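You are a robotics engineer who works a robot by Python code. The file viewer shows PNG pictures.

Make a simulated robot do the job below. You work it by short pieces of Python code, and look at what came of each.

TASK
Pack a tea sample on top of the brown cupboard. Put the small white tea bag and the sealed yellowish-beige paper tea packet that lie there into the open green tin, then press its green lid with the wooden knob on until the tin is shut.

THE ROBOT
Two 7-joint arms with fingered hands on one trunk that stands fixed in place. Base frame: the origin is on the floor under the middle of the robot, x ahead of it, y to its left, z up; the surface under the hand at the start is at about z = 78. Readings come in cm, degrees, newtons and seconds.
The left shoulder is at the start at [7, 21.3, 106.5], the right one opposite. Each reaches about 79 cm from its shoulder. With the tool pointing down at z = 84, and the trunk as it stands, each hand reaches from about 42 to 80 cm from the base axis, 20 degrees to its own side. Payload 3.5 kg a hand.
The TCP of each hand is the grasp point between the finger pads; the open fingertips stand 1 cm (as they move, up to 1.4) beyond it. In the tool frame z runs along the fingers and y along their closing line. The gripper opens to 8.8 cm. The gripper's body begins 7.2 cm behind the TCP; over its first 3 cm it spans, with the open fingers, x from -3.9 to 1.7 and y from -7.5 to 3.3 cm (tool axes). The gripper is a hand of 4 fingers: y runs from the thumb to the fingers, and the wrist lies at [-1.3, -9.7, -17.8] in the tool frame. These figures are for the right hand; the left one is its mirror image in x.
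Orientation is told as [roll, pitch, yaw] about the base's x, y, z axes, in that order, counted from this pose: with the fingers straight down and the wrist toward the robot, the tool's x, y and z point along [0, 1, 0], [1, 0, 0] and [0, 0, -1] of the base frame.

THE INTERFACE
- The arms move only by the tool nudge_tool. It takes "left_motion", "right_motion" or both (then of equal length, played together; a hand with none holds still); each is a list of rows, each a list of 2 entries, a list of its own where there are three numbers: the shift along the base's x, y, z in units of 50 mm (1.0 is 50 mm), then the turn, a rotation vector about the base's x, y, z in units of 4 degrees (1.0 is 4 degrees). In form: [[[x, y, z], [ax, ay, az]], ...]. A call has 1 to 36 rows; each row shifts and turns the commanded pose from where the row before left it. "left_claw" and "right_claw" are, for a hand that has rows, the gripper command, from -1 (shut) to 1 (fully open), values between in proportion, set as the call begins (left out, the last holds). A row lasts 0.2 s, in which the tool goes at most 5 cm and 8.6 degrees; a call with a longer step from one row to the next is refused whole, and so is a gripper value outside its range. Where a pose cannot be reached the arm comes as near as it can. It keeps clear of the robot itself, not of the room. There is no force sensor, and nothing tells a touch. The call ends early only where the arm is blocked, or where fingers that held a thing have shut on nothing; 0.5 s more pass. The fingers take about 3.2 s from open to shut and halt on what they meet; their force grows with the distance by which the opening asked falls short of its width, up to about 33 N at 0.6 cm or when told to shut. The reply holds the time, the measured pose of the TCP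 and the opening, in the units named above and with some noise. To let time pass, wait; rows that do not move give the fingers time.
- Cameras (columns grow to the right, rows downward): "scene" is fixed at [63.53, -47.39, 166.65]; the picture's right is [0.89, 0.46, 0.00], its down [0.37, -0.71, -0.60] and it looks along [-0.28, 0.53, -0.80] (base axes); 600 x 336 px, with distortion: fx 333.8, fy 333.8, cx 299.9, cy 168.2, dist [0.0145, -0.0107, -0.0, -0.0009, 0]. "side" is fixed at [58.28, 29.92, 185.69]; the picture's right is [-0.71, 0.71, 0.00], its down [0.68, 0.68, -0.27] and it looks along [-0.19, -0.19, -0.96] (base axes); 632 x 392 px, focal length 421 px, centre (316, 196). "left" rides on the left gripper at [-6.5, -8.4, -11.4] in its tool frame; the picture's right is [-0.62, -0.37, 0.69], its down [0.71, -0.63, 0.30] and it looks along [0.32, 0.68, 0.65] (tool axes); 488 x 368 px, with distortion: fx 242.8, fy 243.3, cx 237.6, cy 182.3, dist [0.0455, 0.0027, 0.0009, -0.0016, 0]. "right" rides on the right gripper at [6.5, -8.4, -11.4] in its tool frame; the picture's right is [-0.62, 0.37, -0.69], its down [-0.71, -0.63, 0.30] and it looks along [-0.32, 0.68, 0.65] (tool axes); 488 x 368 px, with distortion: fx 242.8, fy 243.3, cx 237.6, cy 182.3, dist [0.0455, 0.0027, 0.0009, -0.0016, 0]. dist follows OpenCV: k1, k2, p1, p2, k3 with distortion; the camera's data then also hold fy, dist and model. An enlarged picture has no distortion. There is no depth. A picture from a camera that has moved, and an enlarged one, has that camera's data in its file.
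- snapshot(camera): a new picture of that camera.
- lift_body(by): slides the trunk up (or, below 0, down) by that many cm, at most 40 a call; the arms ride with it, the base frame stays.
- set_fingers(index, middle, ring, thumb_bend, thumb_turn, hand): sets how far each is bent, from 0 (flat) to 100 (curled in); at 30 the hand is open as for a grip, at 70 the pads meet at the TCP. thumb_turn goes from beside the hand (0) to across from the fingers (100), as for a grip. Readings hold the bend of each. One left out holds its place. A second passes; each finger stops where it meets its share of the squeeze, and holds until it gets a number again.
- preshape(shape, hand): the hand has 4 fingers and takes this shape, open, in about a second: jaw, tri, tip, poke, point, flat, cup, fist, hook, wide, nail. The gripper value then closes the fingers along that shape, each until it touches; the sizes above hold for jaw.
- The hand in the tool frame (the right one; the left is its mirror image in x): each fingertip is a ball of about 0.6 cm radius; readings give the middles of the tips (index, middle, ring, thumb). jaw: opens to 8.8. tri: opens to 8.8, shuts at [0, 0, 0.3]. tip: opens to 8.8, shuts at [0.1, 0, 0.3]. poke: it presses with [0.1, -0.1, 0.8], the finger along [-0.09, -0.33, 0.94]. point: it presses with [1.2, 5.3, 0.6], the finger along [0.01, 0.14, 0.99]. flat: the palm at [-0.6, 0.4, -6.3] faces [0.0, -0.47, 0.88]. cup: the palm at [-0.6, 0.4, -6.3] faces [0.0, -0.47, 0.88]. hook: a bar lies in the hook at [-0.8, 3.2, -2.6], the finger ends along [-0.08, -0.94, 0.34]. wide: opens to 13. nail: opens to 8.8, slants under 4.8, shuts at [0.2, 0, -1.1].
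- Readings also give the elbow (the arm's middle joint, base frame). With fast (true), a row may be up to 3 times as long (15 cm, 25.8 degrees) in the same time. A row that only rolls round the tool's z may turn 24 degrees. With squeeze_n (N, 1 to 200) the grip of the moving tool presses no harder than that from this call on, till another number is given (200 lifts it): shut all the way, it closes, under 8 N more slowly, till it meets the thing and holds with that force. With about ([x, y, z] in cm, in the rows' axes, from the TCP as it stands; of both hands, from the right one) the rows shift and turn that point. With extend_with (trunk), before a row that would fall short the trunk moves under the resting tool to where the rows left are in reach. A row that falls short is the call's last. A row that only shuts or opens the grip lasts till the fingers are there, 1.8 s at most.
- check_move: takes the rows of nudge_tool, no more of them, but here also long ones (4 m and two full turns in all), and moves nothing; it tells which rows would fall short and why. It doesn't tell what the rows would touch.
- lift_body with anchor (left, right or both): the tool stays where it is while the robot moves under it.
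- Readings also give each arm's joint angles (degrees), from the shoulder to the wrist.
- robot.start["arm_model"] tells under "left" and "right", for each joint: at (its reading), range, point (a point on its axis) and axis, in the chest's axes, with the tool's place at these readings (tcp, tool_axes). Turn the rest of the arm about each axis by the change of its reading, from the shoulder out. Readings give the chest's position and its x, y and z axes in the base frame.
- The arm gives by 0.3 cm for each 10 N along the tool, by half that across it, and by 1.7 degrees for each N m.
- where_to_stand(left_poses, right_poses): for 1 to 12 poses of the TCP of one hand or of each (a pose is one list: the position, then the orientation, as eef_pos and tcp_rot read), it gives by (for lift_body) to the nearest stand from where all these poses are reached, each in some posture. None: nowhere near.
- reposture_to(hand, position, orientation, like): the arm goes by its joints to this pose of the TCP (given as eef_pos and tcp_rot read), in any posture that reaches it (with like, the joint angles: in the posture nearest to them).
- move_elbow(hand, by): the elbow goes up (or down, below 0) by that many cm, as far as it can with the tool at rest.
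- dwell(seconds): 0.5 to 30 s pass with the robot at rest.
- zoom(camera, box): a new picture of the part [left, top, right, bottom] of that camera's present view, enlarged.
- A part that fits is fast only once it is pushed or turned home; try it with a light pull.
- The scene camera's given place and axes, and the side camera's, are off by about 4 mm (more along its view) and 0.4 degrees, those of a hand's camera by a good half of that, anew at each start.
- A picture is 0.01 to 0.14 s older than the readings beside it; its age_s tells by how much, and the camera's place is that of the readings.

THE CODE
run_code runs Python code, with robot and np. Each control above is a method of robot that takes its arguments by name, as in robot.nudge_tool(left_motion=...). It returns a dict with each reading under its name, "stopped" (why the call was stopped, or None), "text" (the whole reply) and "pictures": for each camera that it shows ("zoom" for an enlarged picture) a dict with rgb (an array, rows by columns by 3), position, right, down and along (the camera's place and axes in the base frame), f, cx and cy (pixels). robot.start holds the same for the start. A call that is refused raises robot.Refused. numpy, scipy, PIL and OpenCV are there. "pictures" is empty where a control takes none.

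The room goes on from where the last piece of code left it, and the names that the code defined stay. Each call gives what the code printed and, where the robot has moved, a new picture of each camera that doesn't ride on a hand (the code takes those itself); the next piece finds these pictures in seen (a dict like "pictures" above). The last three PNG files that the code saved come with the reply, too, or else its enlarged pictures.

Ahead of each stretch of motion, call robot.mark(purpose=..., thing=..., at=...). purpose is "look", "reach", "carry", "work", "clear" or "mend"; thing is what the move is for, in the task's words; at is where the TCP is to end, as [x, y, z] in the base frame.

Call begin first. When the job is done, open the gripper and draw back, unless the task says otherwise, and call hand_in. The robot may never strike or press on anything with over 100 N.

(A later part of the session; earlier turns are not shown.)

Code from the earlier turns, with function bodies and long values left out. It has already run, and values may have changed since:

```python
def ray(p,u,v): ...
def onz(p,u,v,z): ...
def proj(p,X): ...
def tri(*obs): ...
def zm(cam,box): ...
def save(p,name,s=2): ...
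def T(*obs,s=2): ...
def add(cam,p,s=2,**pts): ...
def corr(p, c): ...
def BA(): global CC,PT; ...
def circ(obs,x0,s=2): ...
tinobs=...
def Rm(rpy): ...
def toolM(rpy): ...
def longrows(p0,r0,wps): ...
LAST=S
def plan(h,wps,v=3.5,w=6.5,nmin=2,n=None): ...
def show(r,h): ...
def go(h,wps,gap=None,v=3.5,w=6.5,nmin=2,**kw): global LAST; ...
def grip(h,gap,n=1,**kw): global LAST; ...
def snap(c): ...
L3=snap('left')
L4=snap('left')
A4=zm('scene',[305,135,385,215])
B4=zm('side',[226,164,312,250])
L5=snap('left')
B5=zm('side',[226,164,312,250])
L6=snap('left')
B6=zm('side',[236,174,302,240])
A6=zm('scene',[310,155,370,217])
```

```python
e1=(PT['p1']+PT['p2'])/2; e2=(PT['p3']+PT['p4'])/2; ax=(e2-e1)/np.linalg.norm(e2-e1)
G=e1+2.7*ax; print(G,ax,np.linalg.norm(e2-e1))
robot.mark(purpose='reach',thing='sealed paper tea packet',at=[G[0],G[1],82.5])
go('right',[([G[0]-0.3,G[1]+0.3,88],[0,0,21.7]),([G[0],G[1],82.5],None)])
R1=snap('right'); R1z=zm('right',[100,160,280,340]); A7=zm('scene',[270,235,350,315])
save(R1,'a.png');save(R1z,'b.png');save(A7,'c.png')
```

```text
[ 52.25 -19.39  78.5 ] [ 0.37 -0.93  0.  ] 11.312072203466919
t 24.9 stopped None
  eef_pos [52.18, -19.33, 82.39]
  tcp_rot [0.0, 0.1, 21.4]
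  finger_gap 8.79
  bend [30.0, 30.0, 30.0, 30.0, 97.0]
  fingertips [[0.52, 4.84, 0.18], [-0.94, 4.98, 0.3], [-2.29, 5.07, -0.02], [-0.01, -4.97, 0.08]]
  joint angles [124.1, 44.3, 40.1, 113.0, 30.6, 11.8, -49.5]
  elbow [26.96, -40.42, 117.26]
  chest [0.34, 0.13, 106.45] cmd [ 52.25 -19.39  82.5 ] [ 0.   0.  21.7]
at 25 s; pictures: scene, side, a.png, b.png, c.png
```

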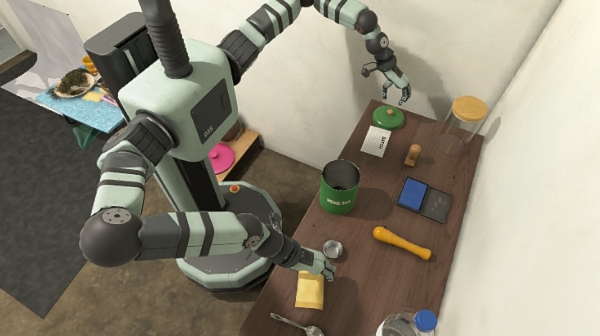

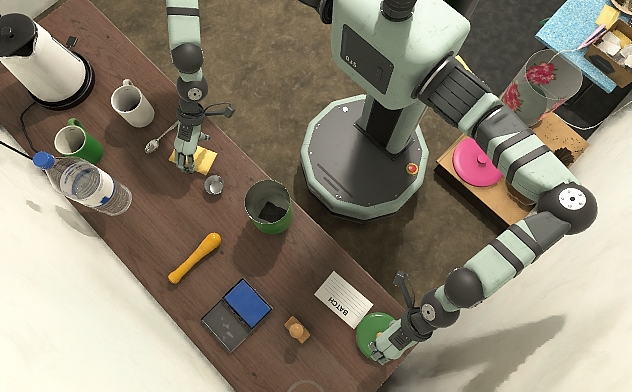

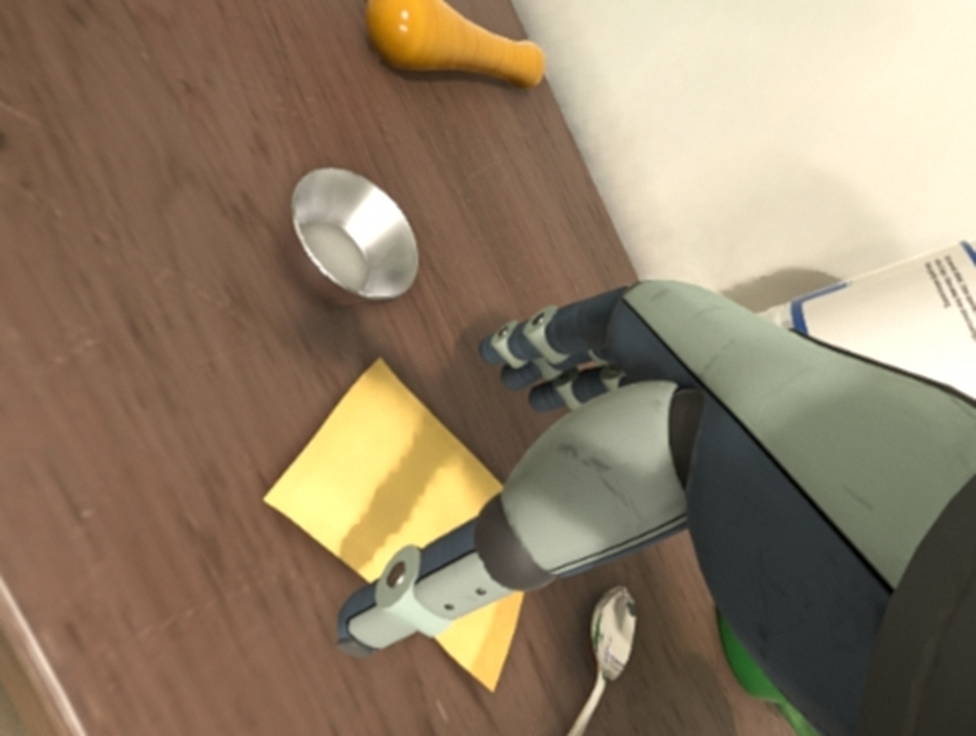

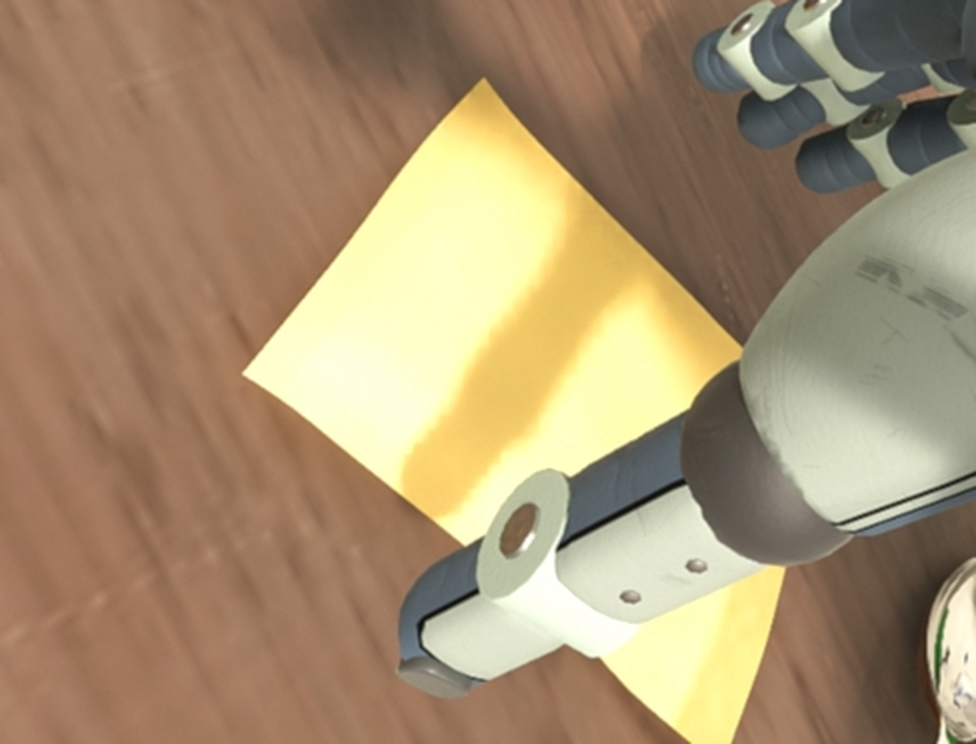

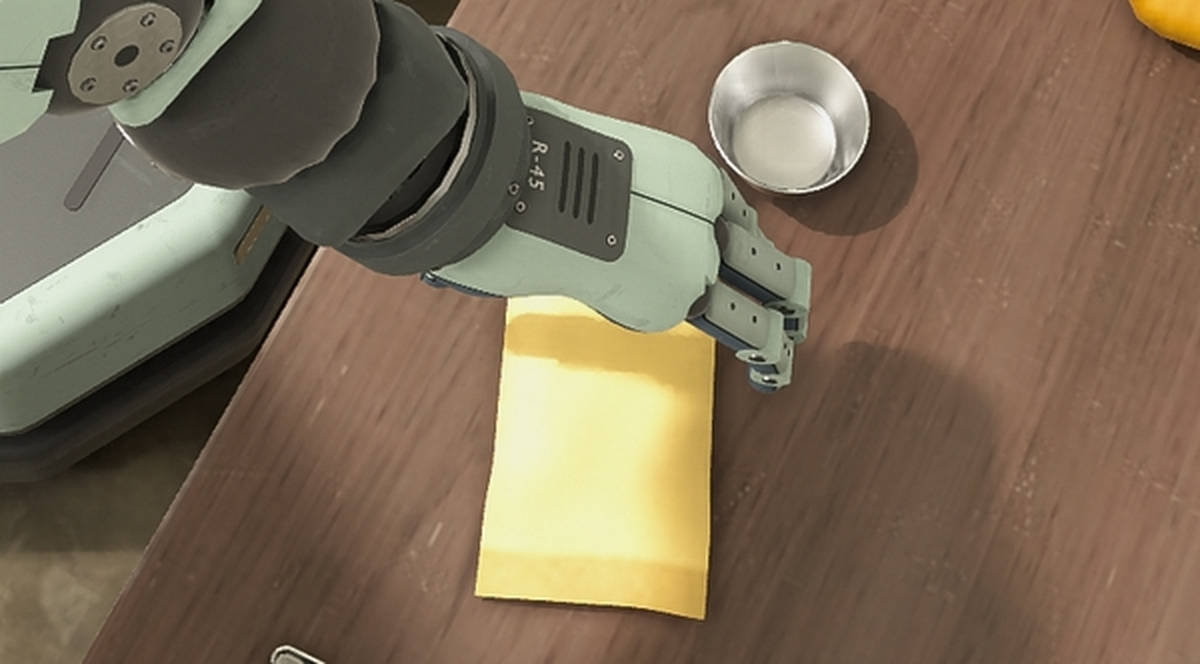

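```python
add('right',R1z,p1=(242,374),p2=(485,78)); add('right',R1,p4=(493,690))
add('left',L6,c1=(682,373),c2=(847,503),c3=(930,112),knob=(594,489))
BA()
tinobs.append(('left',L4,[(485,287),(560,335),(585,450),(555,580),(500,650),(425,683),(360,645),(326,545),(410,316)]))
print(circ(tinobs,[50,3,92,5.7]))
M=toolM(LAST['right_tcp_rot'])
for n in ('p1','p2','p3','p4'): print(n,(PT[n]-LAST['right_eef_pos'])@M)
```

```text
cost 10.629489506094933
scene [ 0.07 -0.01  0.6  -0.22  0.03  0.28]
side [-0.01  0.06  0.05 -0.23 -0.01 -0.1 ]
left [-0.12  0.   -0.09 -0.02  0.05 -0.03]
right [-0.06  0.1  -0.11  0.15 -0.07  0.09]
b1 [51.37 19.57 78.55] [0.13 0.1  0.15]
b2 [46.34 19.55 78.66] [0.13 0.11 0.18]
c1 [54.76 39.51 78.42] [0.13 0.11 0.14]
c2 [47.21 38.84 78.42] [0.13 0.11 0.15]
c3 [55.86 26.85 78.42] [0.13 0.11 0.14]
corner [42.68 52.73 78.1 ] [0.15 0.15 0.21]
knob [51.74 44.81 82.05] [0.14 0.11 0.15]
l1 [51.93 38.48 78.42] [0.13 0.11 0.14]
l5 [48.6  38.2  78.42] [0.13 0.11 0.14]
loop [50.16 23.41 78.85] [0.13 0.11 0.15]
m1 [52.9  27.38 78.42] [0.13 0.11 0.14]
m5 [49.56 27.1  78.41] [0.13 0.11 0.15]
p1 [ 48.01 -17.99  78.61] [0.12 0.1  0.17]
p2 [ 54.41 -15.46  78.61] [0.12 0.1  0.16]
p3 [ 58.58 -25.94  78.61] [0.13 0.11 0.17]
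p4 [ 52.19 -28.47  78.61] [0.13 0.11 0.17]
s1 [48.84 17.37 78.25] [0.13 0.11 0.17]
s2 [53.67 21.43 78.25] [0.13 0.11 0.16]
st [46.3  25.66 78.71] [0.13 0.12 0.17]
(array([49.03,  4.85, 91.65,  5.24]), np.float64(0.1623240483865045))
p1 [ 2.77 -3.39  3.79]
p2 [2.79 3.5  3.77]
p3 [-8.49  3.55  3.77]
p4 [-8.51 -3.32  3.79]
at 25 s; pictures: none, as the robot has not moved
```

```python
robot.mark(purpose='reach',thing='sealed paper tea packet',at=[52.3,-19.35,79.25])
go('right',[([52.3,-19.35,79.25],None)],v=1.5)
grip('right',4.6,squeeze_n=5)
R2z=zm('right',[130,140,310,320]); A8=zm('scene',[270,235,350,315]); B8=zm('side',[155,120,235,200])
save(R2z,'a.png');save(A8,'b.png');save(B8,'c.png')
```

```text
t 26.2 stopped None
  eef_pos [52.09, -19.47, 79.35]
  tcp_rot [0.0, 0.2, 21.4]
  finger_gap 8.79
  bend [30.0, 30.0, 30.0, 30.0, 97.0]
  fingertips [[0.52, 4.84, 0.18], [-0.94, 4.98, 0.3], [-2.29, 5.07, -0.02], [-0.01, -4.97, 0.08]]
  joint angles [119.3, 43.5, 38.8, 111.4, 26.5, 14.6, -51.7]
  elbow [27.91, -40.32, 115.57]
  chest [0.35, 0.12, 106.45] cmd [ 52.3  -19.35  79.25] [ 0.   0.  21.7]
t 27.9 stopped None
  eef_pos [52.07, -19.46, 79.38]
  tcp_rot [0.0, 0.1, 21.4]
  finger_gap 3.82
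  bend [53.0, 52.0, 55.0, 54.0, 100.0]
  fingertips [[0.52, 2.6, 0.27], [-0.81, 2.57, 0.31], [-2.29, 2.26, 0.05], [0.03, -2.34, 0.22]]
  joint angles [119.4, 43.5, 38.8, 111.4, 26.5, 14.6, -51.7]
  elbow [27.9, -40.27, 115.4]
  chest [0.34, 0.13, 106.45] cmd [ 52.3  -19.35  79.25] [ 0.   0.  21.7]
at 28 s; pictures: scene, side, a.png, b.png, c.png
```

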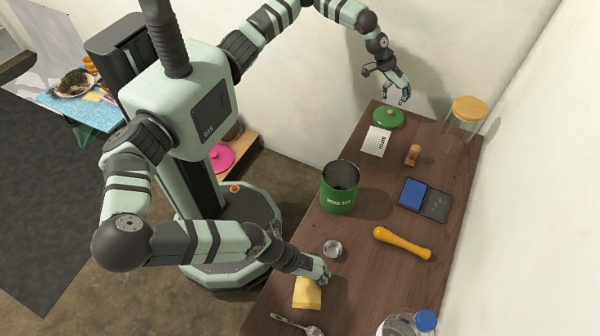

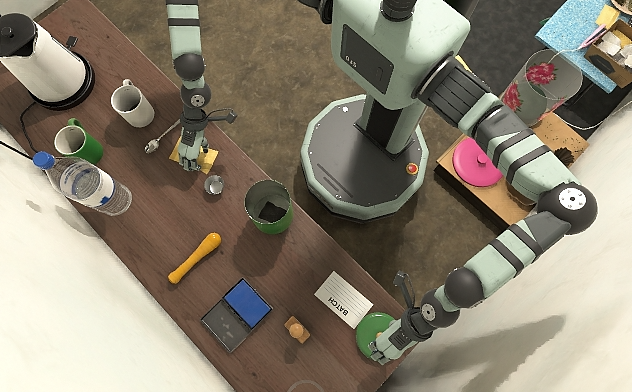

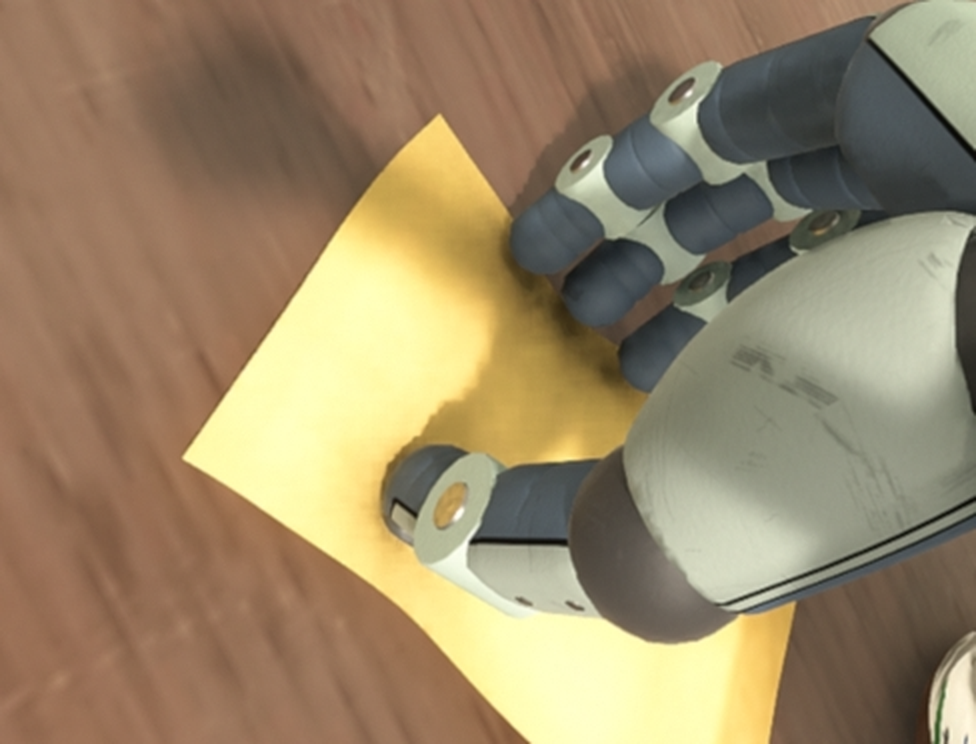

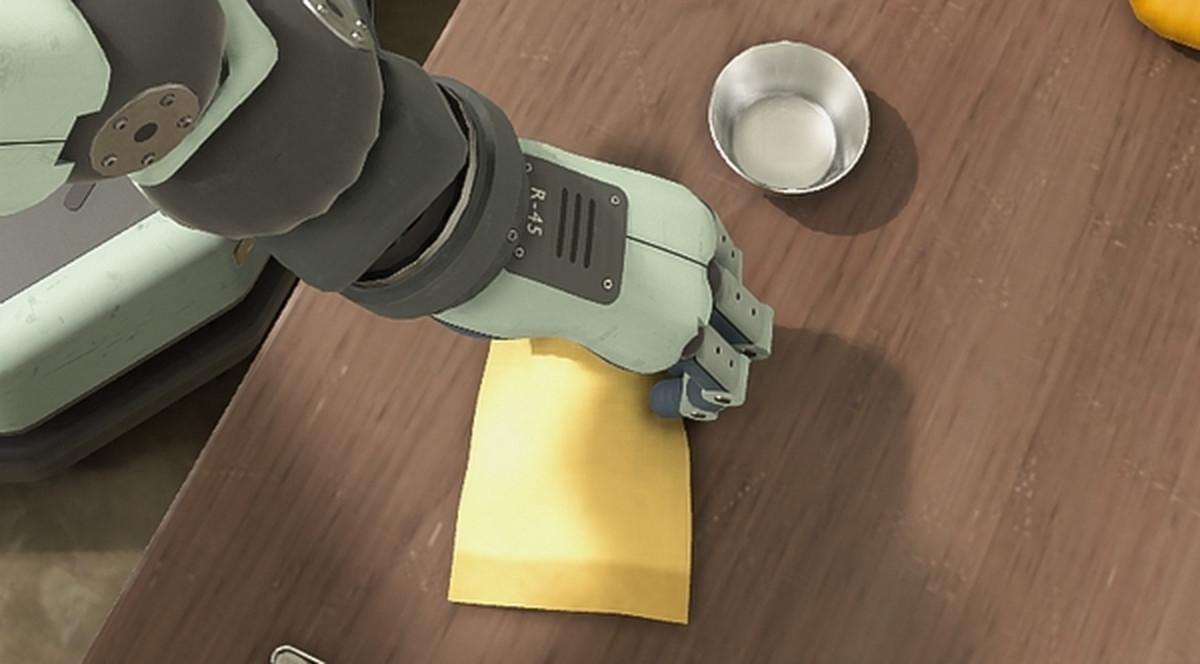

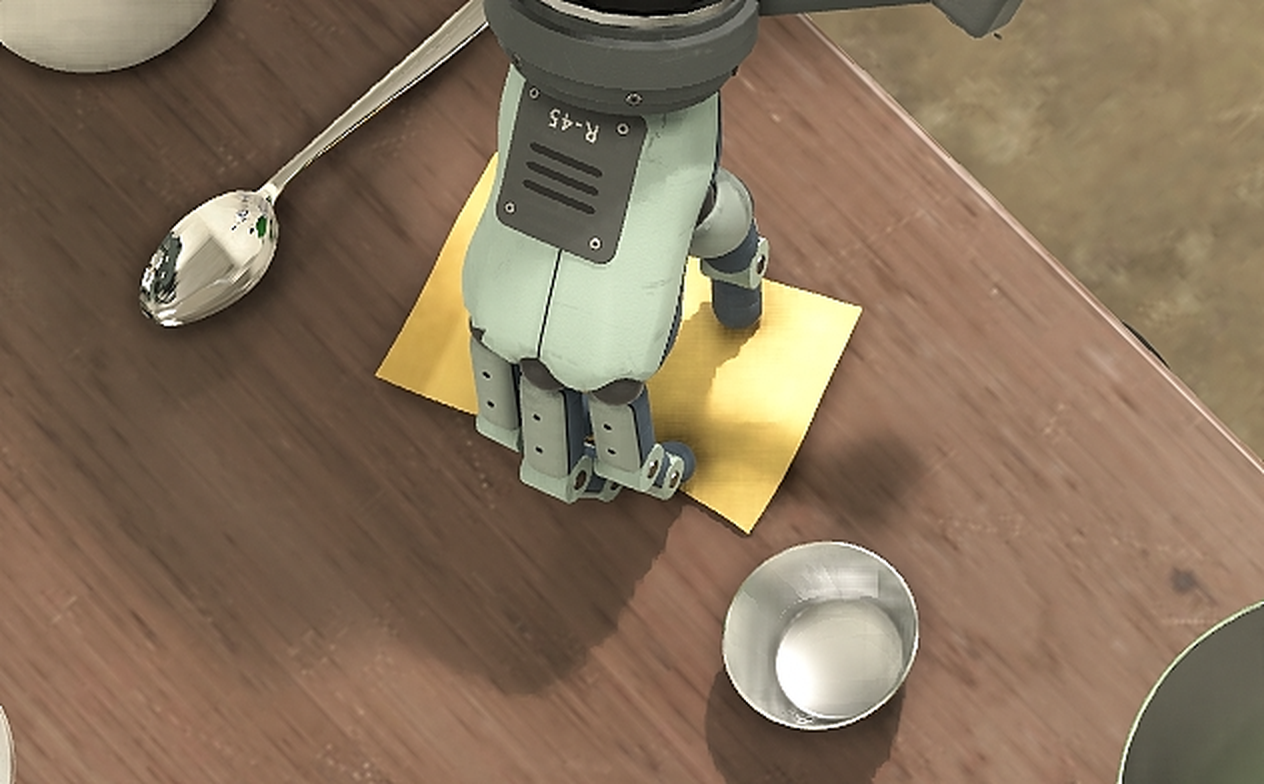

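```python
robot.mark(purpose='reach',thing='sealed paper tea packet',at=[52.3,-19.35,78.8])
go('right',[([52.3,-19.35,78.8],None)],v=1.5)
grip('right',2.4,squeeze_n=6)
R2z=zm('right',[130,140,310,320]); A8=zm('scene',[270,235,350,315]); B8=zm('side',[155,120,235,200])
save(R2z,'a.png');save(A8,'b.png');save(B8,'c.png')
```

```text
t 28.9 stopped None
  eef_pos [52.14, -19.33, 79.17]
  tcp_rot [0.0, -0.2, 21.5]
  finger_gap 3.56
  bend [54.0, 54.0, 59.0, 53.0, 100.0]
  fingertips [[0.43, 2.3, 0.3], [-0.95, 2.34, 0.34], [-2.27, 1.79, 0.02], [0.03, -2.43, 0.18]]
  joint angles [118.9, 43.4, 38.7, 111.2, 25.8, 15.0, -52.0]
  elbow [28.06, -40.3, 115.6]
  chest [0.3, 0.15, 106.45] cmd [ 52.3  -19.35  78.8 ] [ 0.   0.  21.7]
t 29.6 stopped None
  eef_pos [52.15, -19.28, 79.14]
  tcp_rot [0.0, -0.2, 21.5]
  finger_gap 2.8
  bend [59.0, 57.0, 60.0, 59.0, 100.0]
  fingertips [[0.51, 1.95, 0.23], [-0.92, 2.05, 0.34], [-2.26, 1.65, -0.01], [0.0, -1.55, 0.07]]
  joint angles [118.8, 43.4, 38.7, 111.2, 25.8, 15.1, -52.0]
  elbow [27.91, -40.23, 115.46]
  chest [0.31, 0.16, 106.45] cmd [ 52.3  -19.35  78.8 ] [ 0.   0.  21.7]
at 30 s; pictures: scene, side, a.png, b.png, c.png
```

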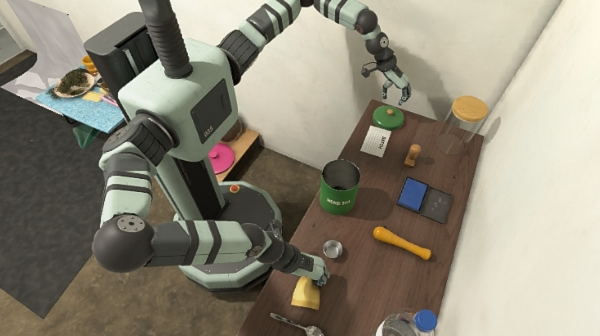

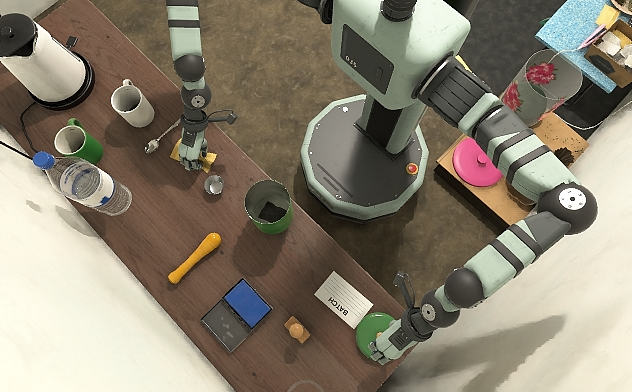

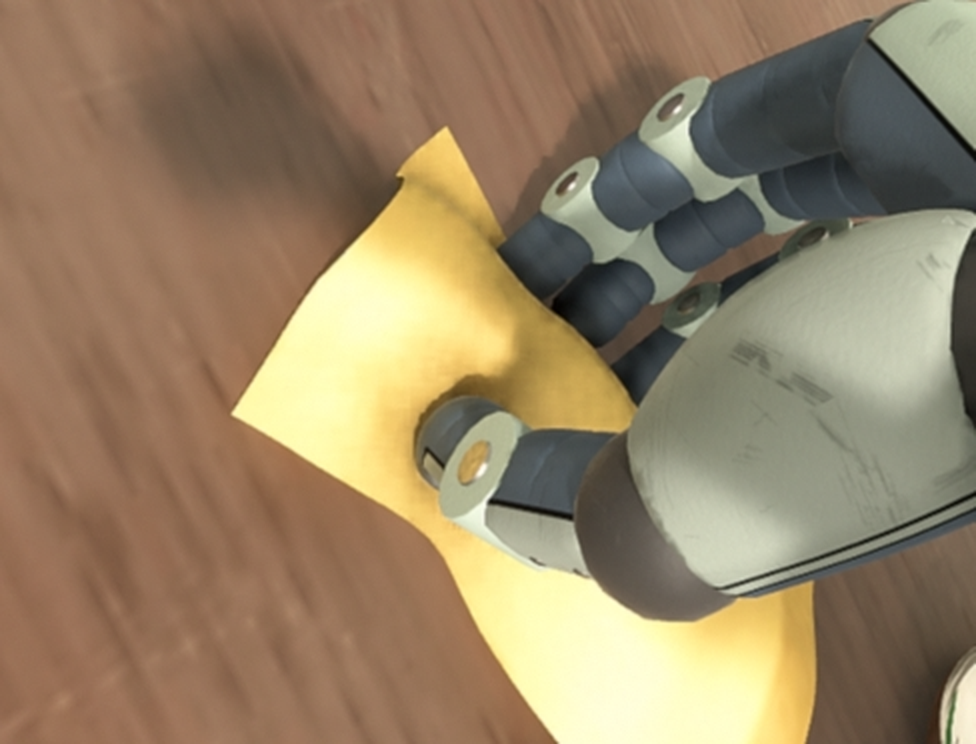

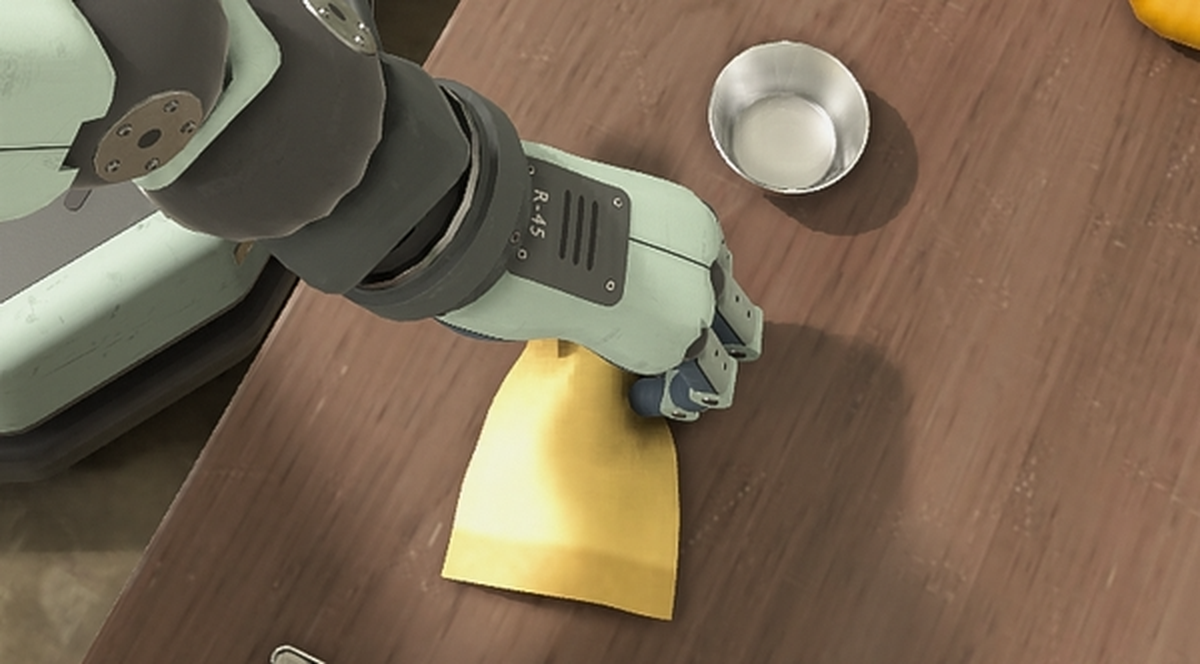

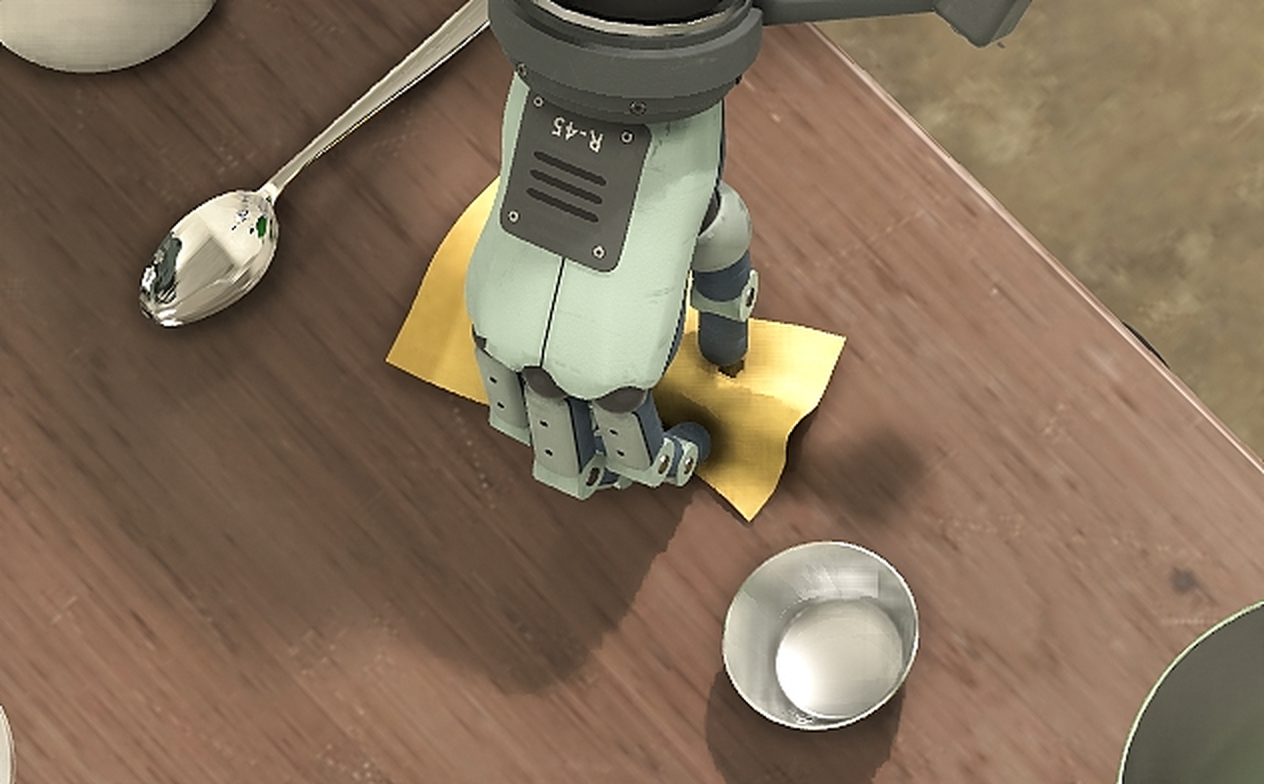

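```python
grip('right',0,squeeze_n=8)
R2z=zm('right',[130,140,310,320]); A8=zm('scene',[270,235,350,315]); B8=zm('side',[155,120,235,200])
save(R2z,'a.png');save(A8,'b.png');save(B8,'c.png')
```

```text
t 30.7 stopped None
  eef_pos [52.31, -19.21, 79.12]
  tcp_rot [0.0, -0.1, 21.5]
  finger_gap 1.81
  bend [68.0, 63.0, 66.0, 64.0, 100.0]
  fingertips [[0.47, 1.14, 0.16], [-0.85, 1.37, 0.1], [-2.27, 1.14, -0.01], [0.11, -0.7, -0.01]]
  joint angles [118.8, 43.4, 38.7, 111.2, 25.8, 15.1, -51.9]
  elbow [27.91, -40.23, 115.46]
  chest [0.34, 0.15, 106.44] cmd [ 52.3  -19.35  78.8 ] [ 0.   0.  21.7]
at 32 s; pictures: scene, side, a.png, b.png, c.png
```

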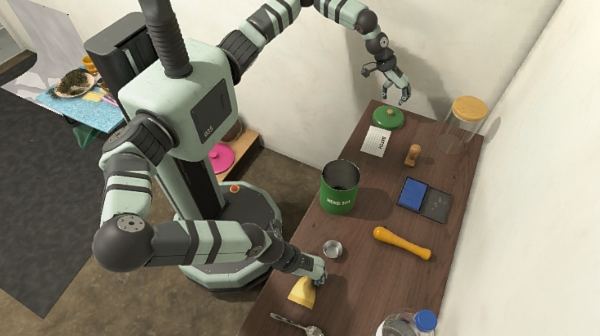

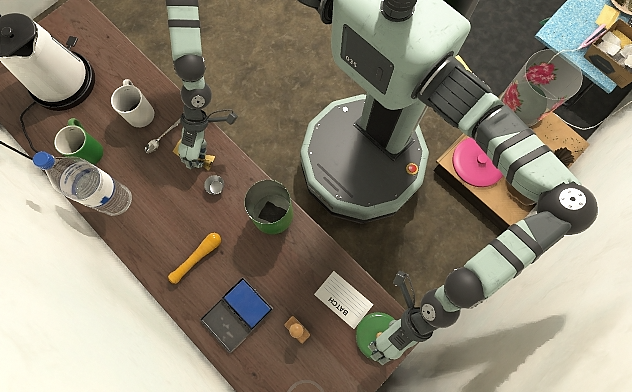

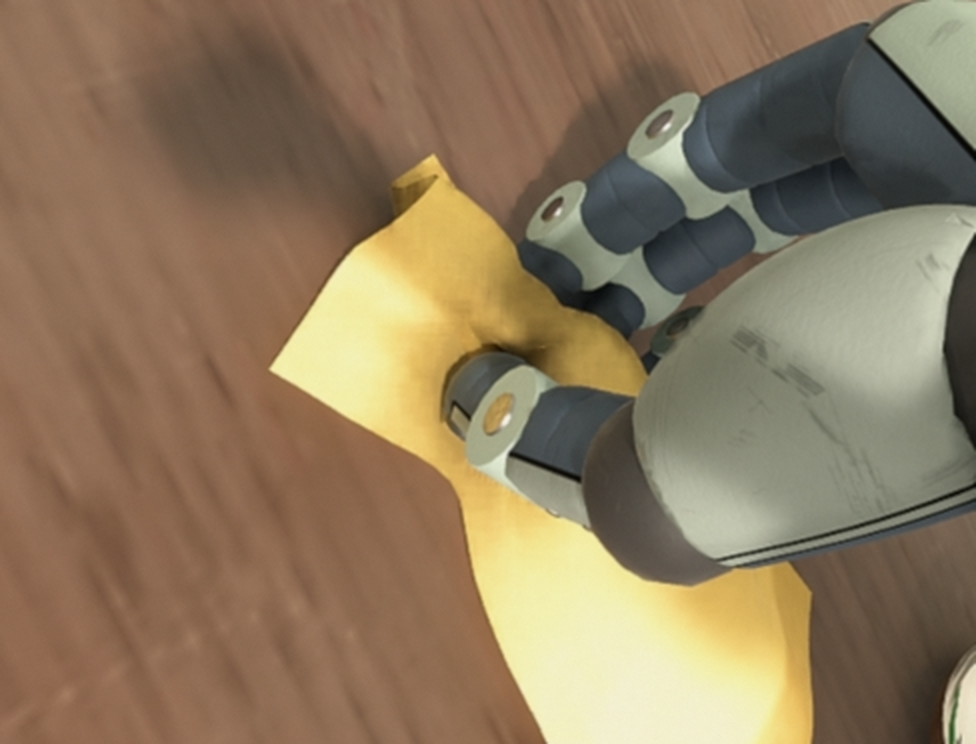

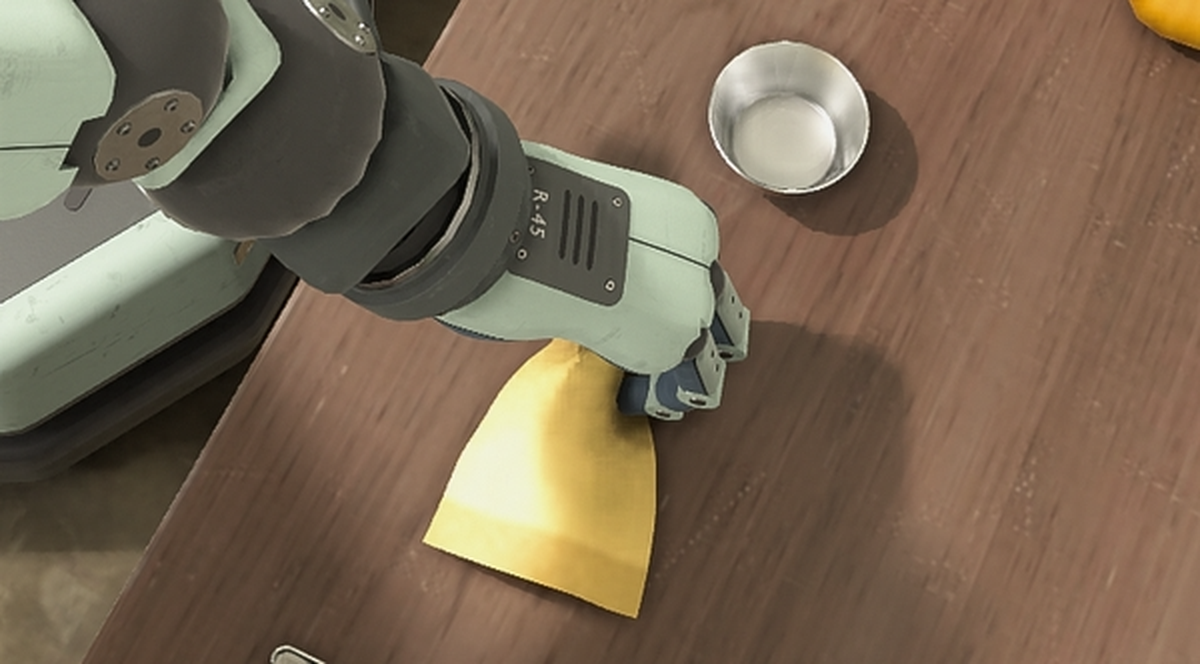

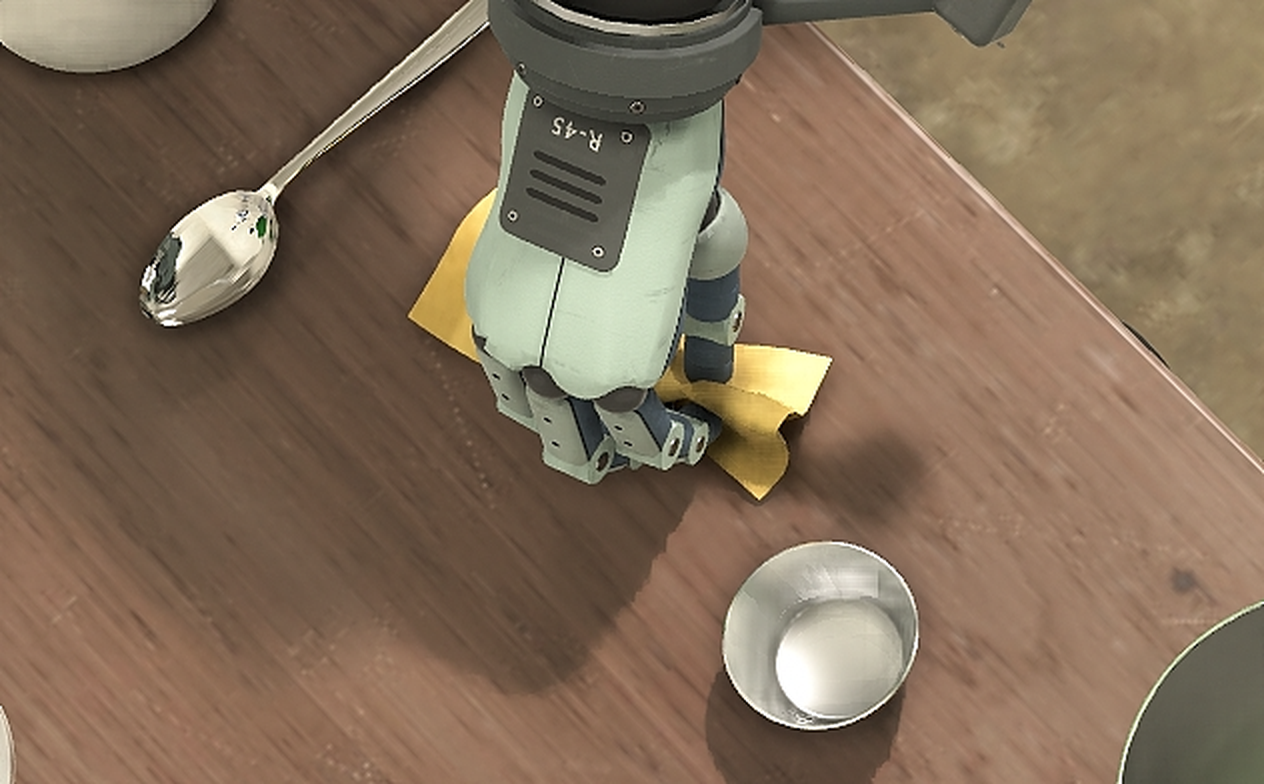

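```python
robot.mark(purpose='carry',thing='sealed paper tea packet',at=[52,-18.8,89])
go('right',[([52.3,-19.35,82.5],None),([52,-18.8,89],[15,0,19])],v=1.8)
R3=snap('right'); A9=zm('scene',[265,215,345,295]); B9=zm('side',[145,110,225,190])
save(R3,'a.png');save(A9,'b.png');save(B9,'c.png')
```

```text
t 33.9 stopped None
  eef_pos [52.01, -18.91, 89.18]
  tcp_rot [15.2, 0.0, 19.2]
  finger_gap 0.96
  bend [69.0, 68.0, 70.0, 66.0, 100.0]
  fingertips [[0.42, 0.92, 0.32], [-0.86, 0.93, 0.29], [-2.31, 0.57, 0.11], [-0.01, -0.49, -0.04]]
  joint angles [130.6, 52.0, 43.6, 110.4, 31.5, -5.4, -44.2]
  elbow [23.58, -43.57, 117.7]
  chest [0.33, 0.1, 106.48] cmd [ 52.  -18.8  89. ] [15.  0. 19.]
at 35 s; pictures: scene, side, a.png, b.png, c.png
```

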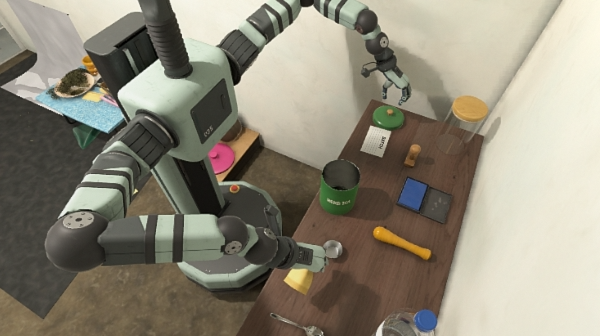

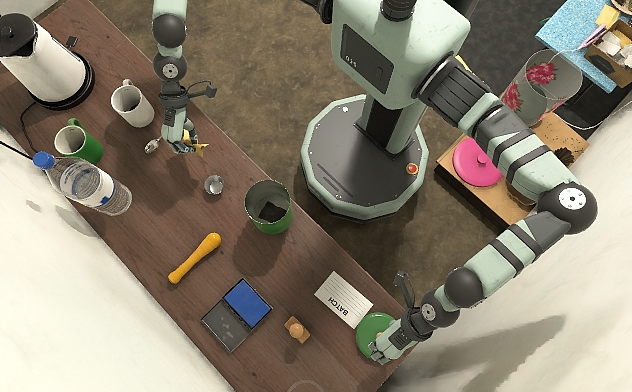

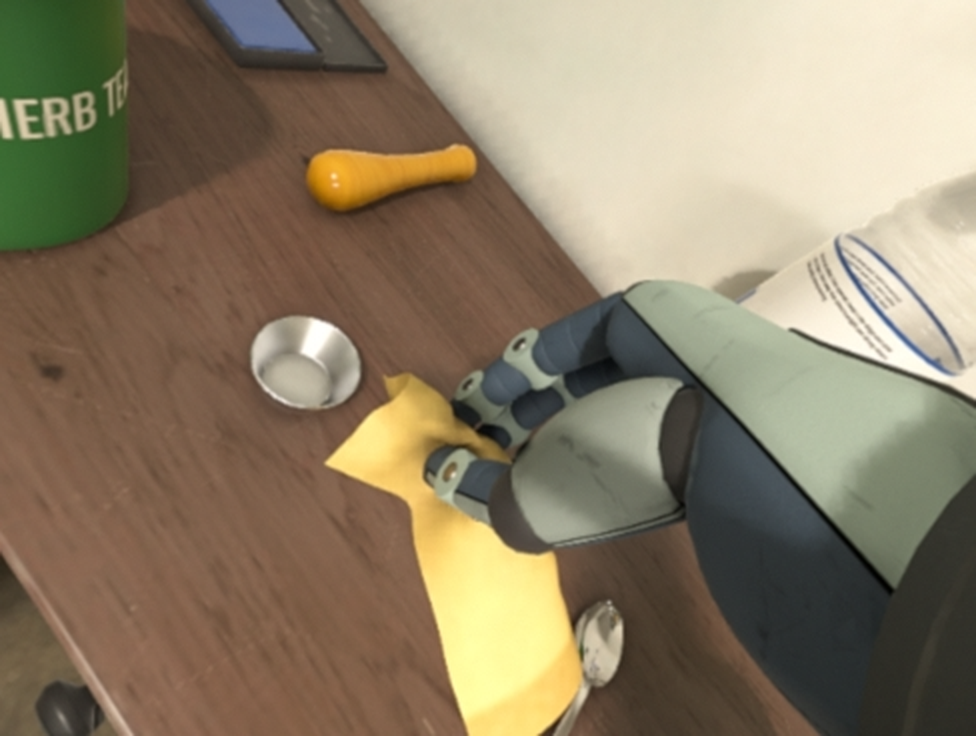

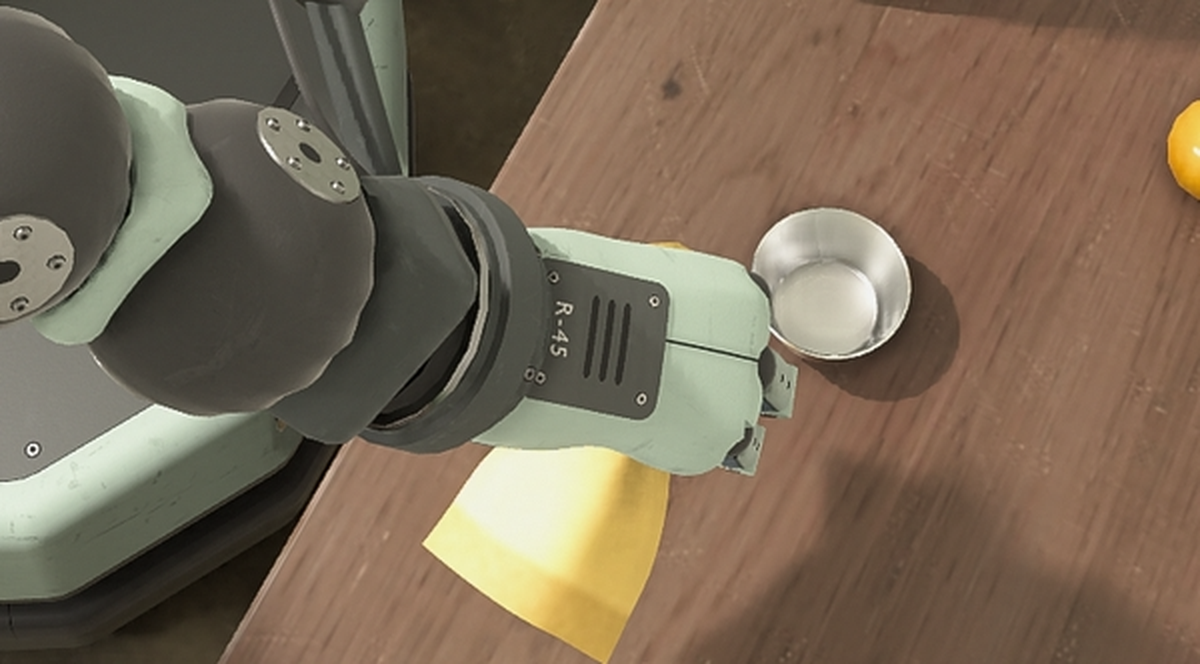

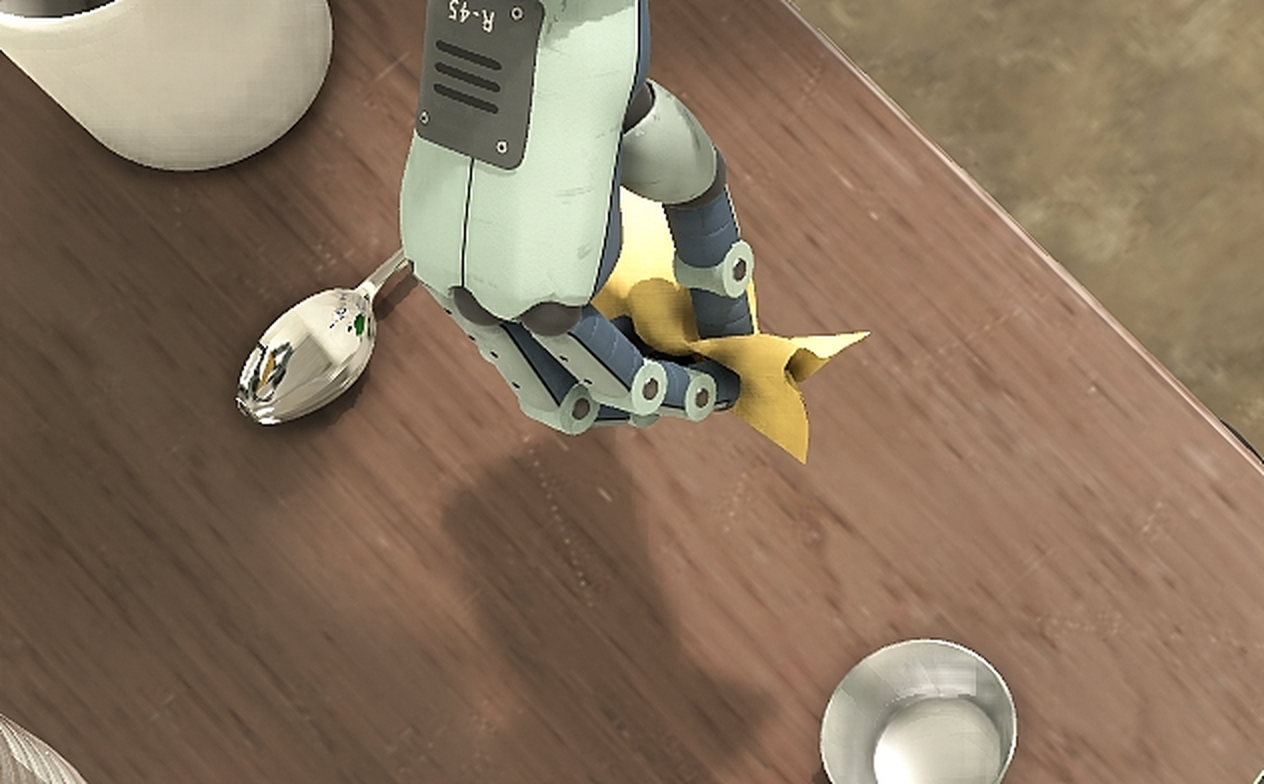

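```python
wps=[([51.5,-14,98],[38,-5,14]),([50.8,-4,103.5],[60,-10,8]),([50.2,5.2,103.5],[72,-13,5])]
rows,_=plan('right',wps,v=2.6,w=5.5)
c=robot.check_move(right_motion=rows); print(c['text'])
if 'every row' in c['text']:
    robot.mark(purpose='carry',thing='sealed paper tea packet',at=[50.2,5.2,103.5])
    go('right',wps,v=2.6,w=5.5)
    R4=snap('right'); A10=zm('scene',[305,125,385,205]); B10=zm('side',[220,160,300,240])
    save(R4,'a.png');save(A10,'b.png');save(B10,'c.png')
```

```text
every row is in reach
right fingertips at the last pose, as now bent (base frame): [[50.9, 5.6, 104.1], [51.2, 5.2, 102.8], [51.2, 4.6, 101.5], [49.6, 5.1, 103.4]]
t 38.2 stopped None
  eef_pos [50.14, 5.23, 103.32]
  tcp_rot [71.9, -12.8, 5.2]
  finger_gap 0.96
  bend [69.0, 68.0, 70.0, 66.0, 100.0]
  fingertips [[0.42, 0.92, 0.32], [-0.86, 0.93, 0.29], [-2.31, 0.57, 0.11], [-0.01, -0.49, -0.04]]
  joint angles [109.2, 42.3, 64.3, 118.5, -9.1, 18.0, -12.5]
  elbow [29.39, -38.94, 113.54]
  chest [0.35, 0.17, 106.46] cmd [ 50.2   5.2 103.5] [ 72. -13.   5.]
at 38 s; pictures: scene, side, a.png, b.png, c.png
```

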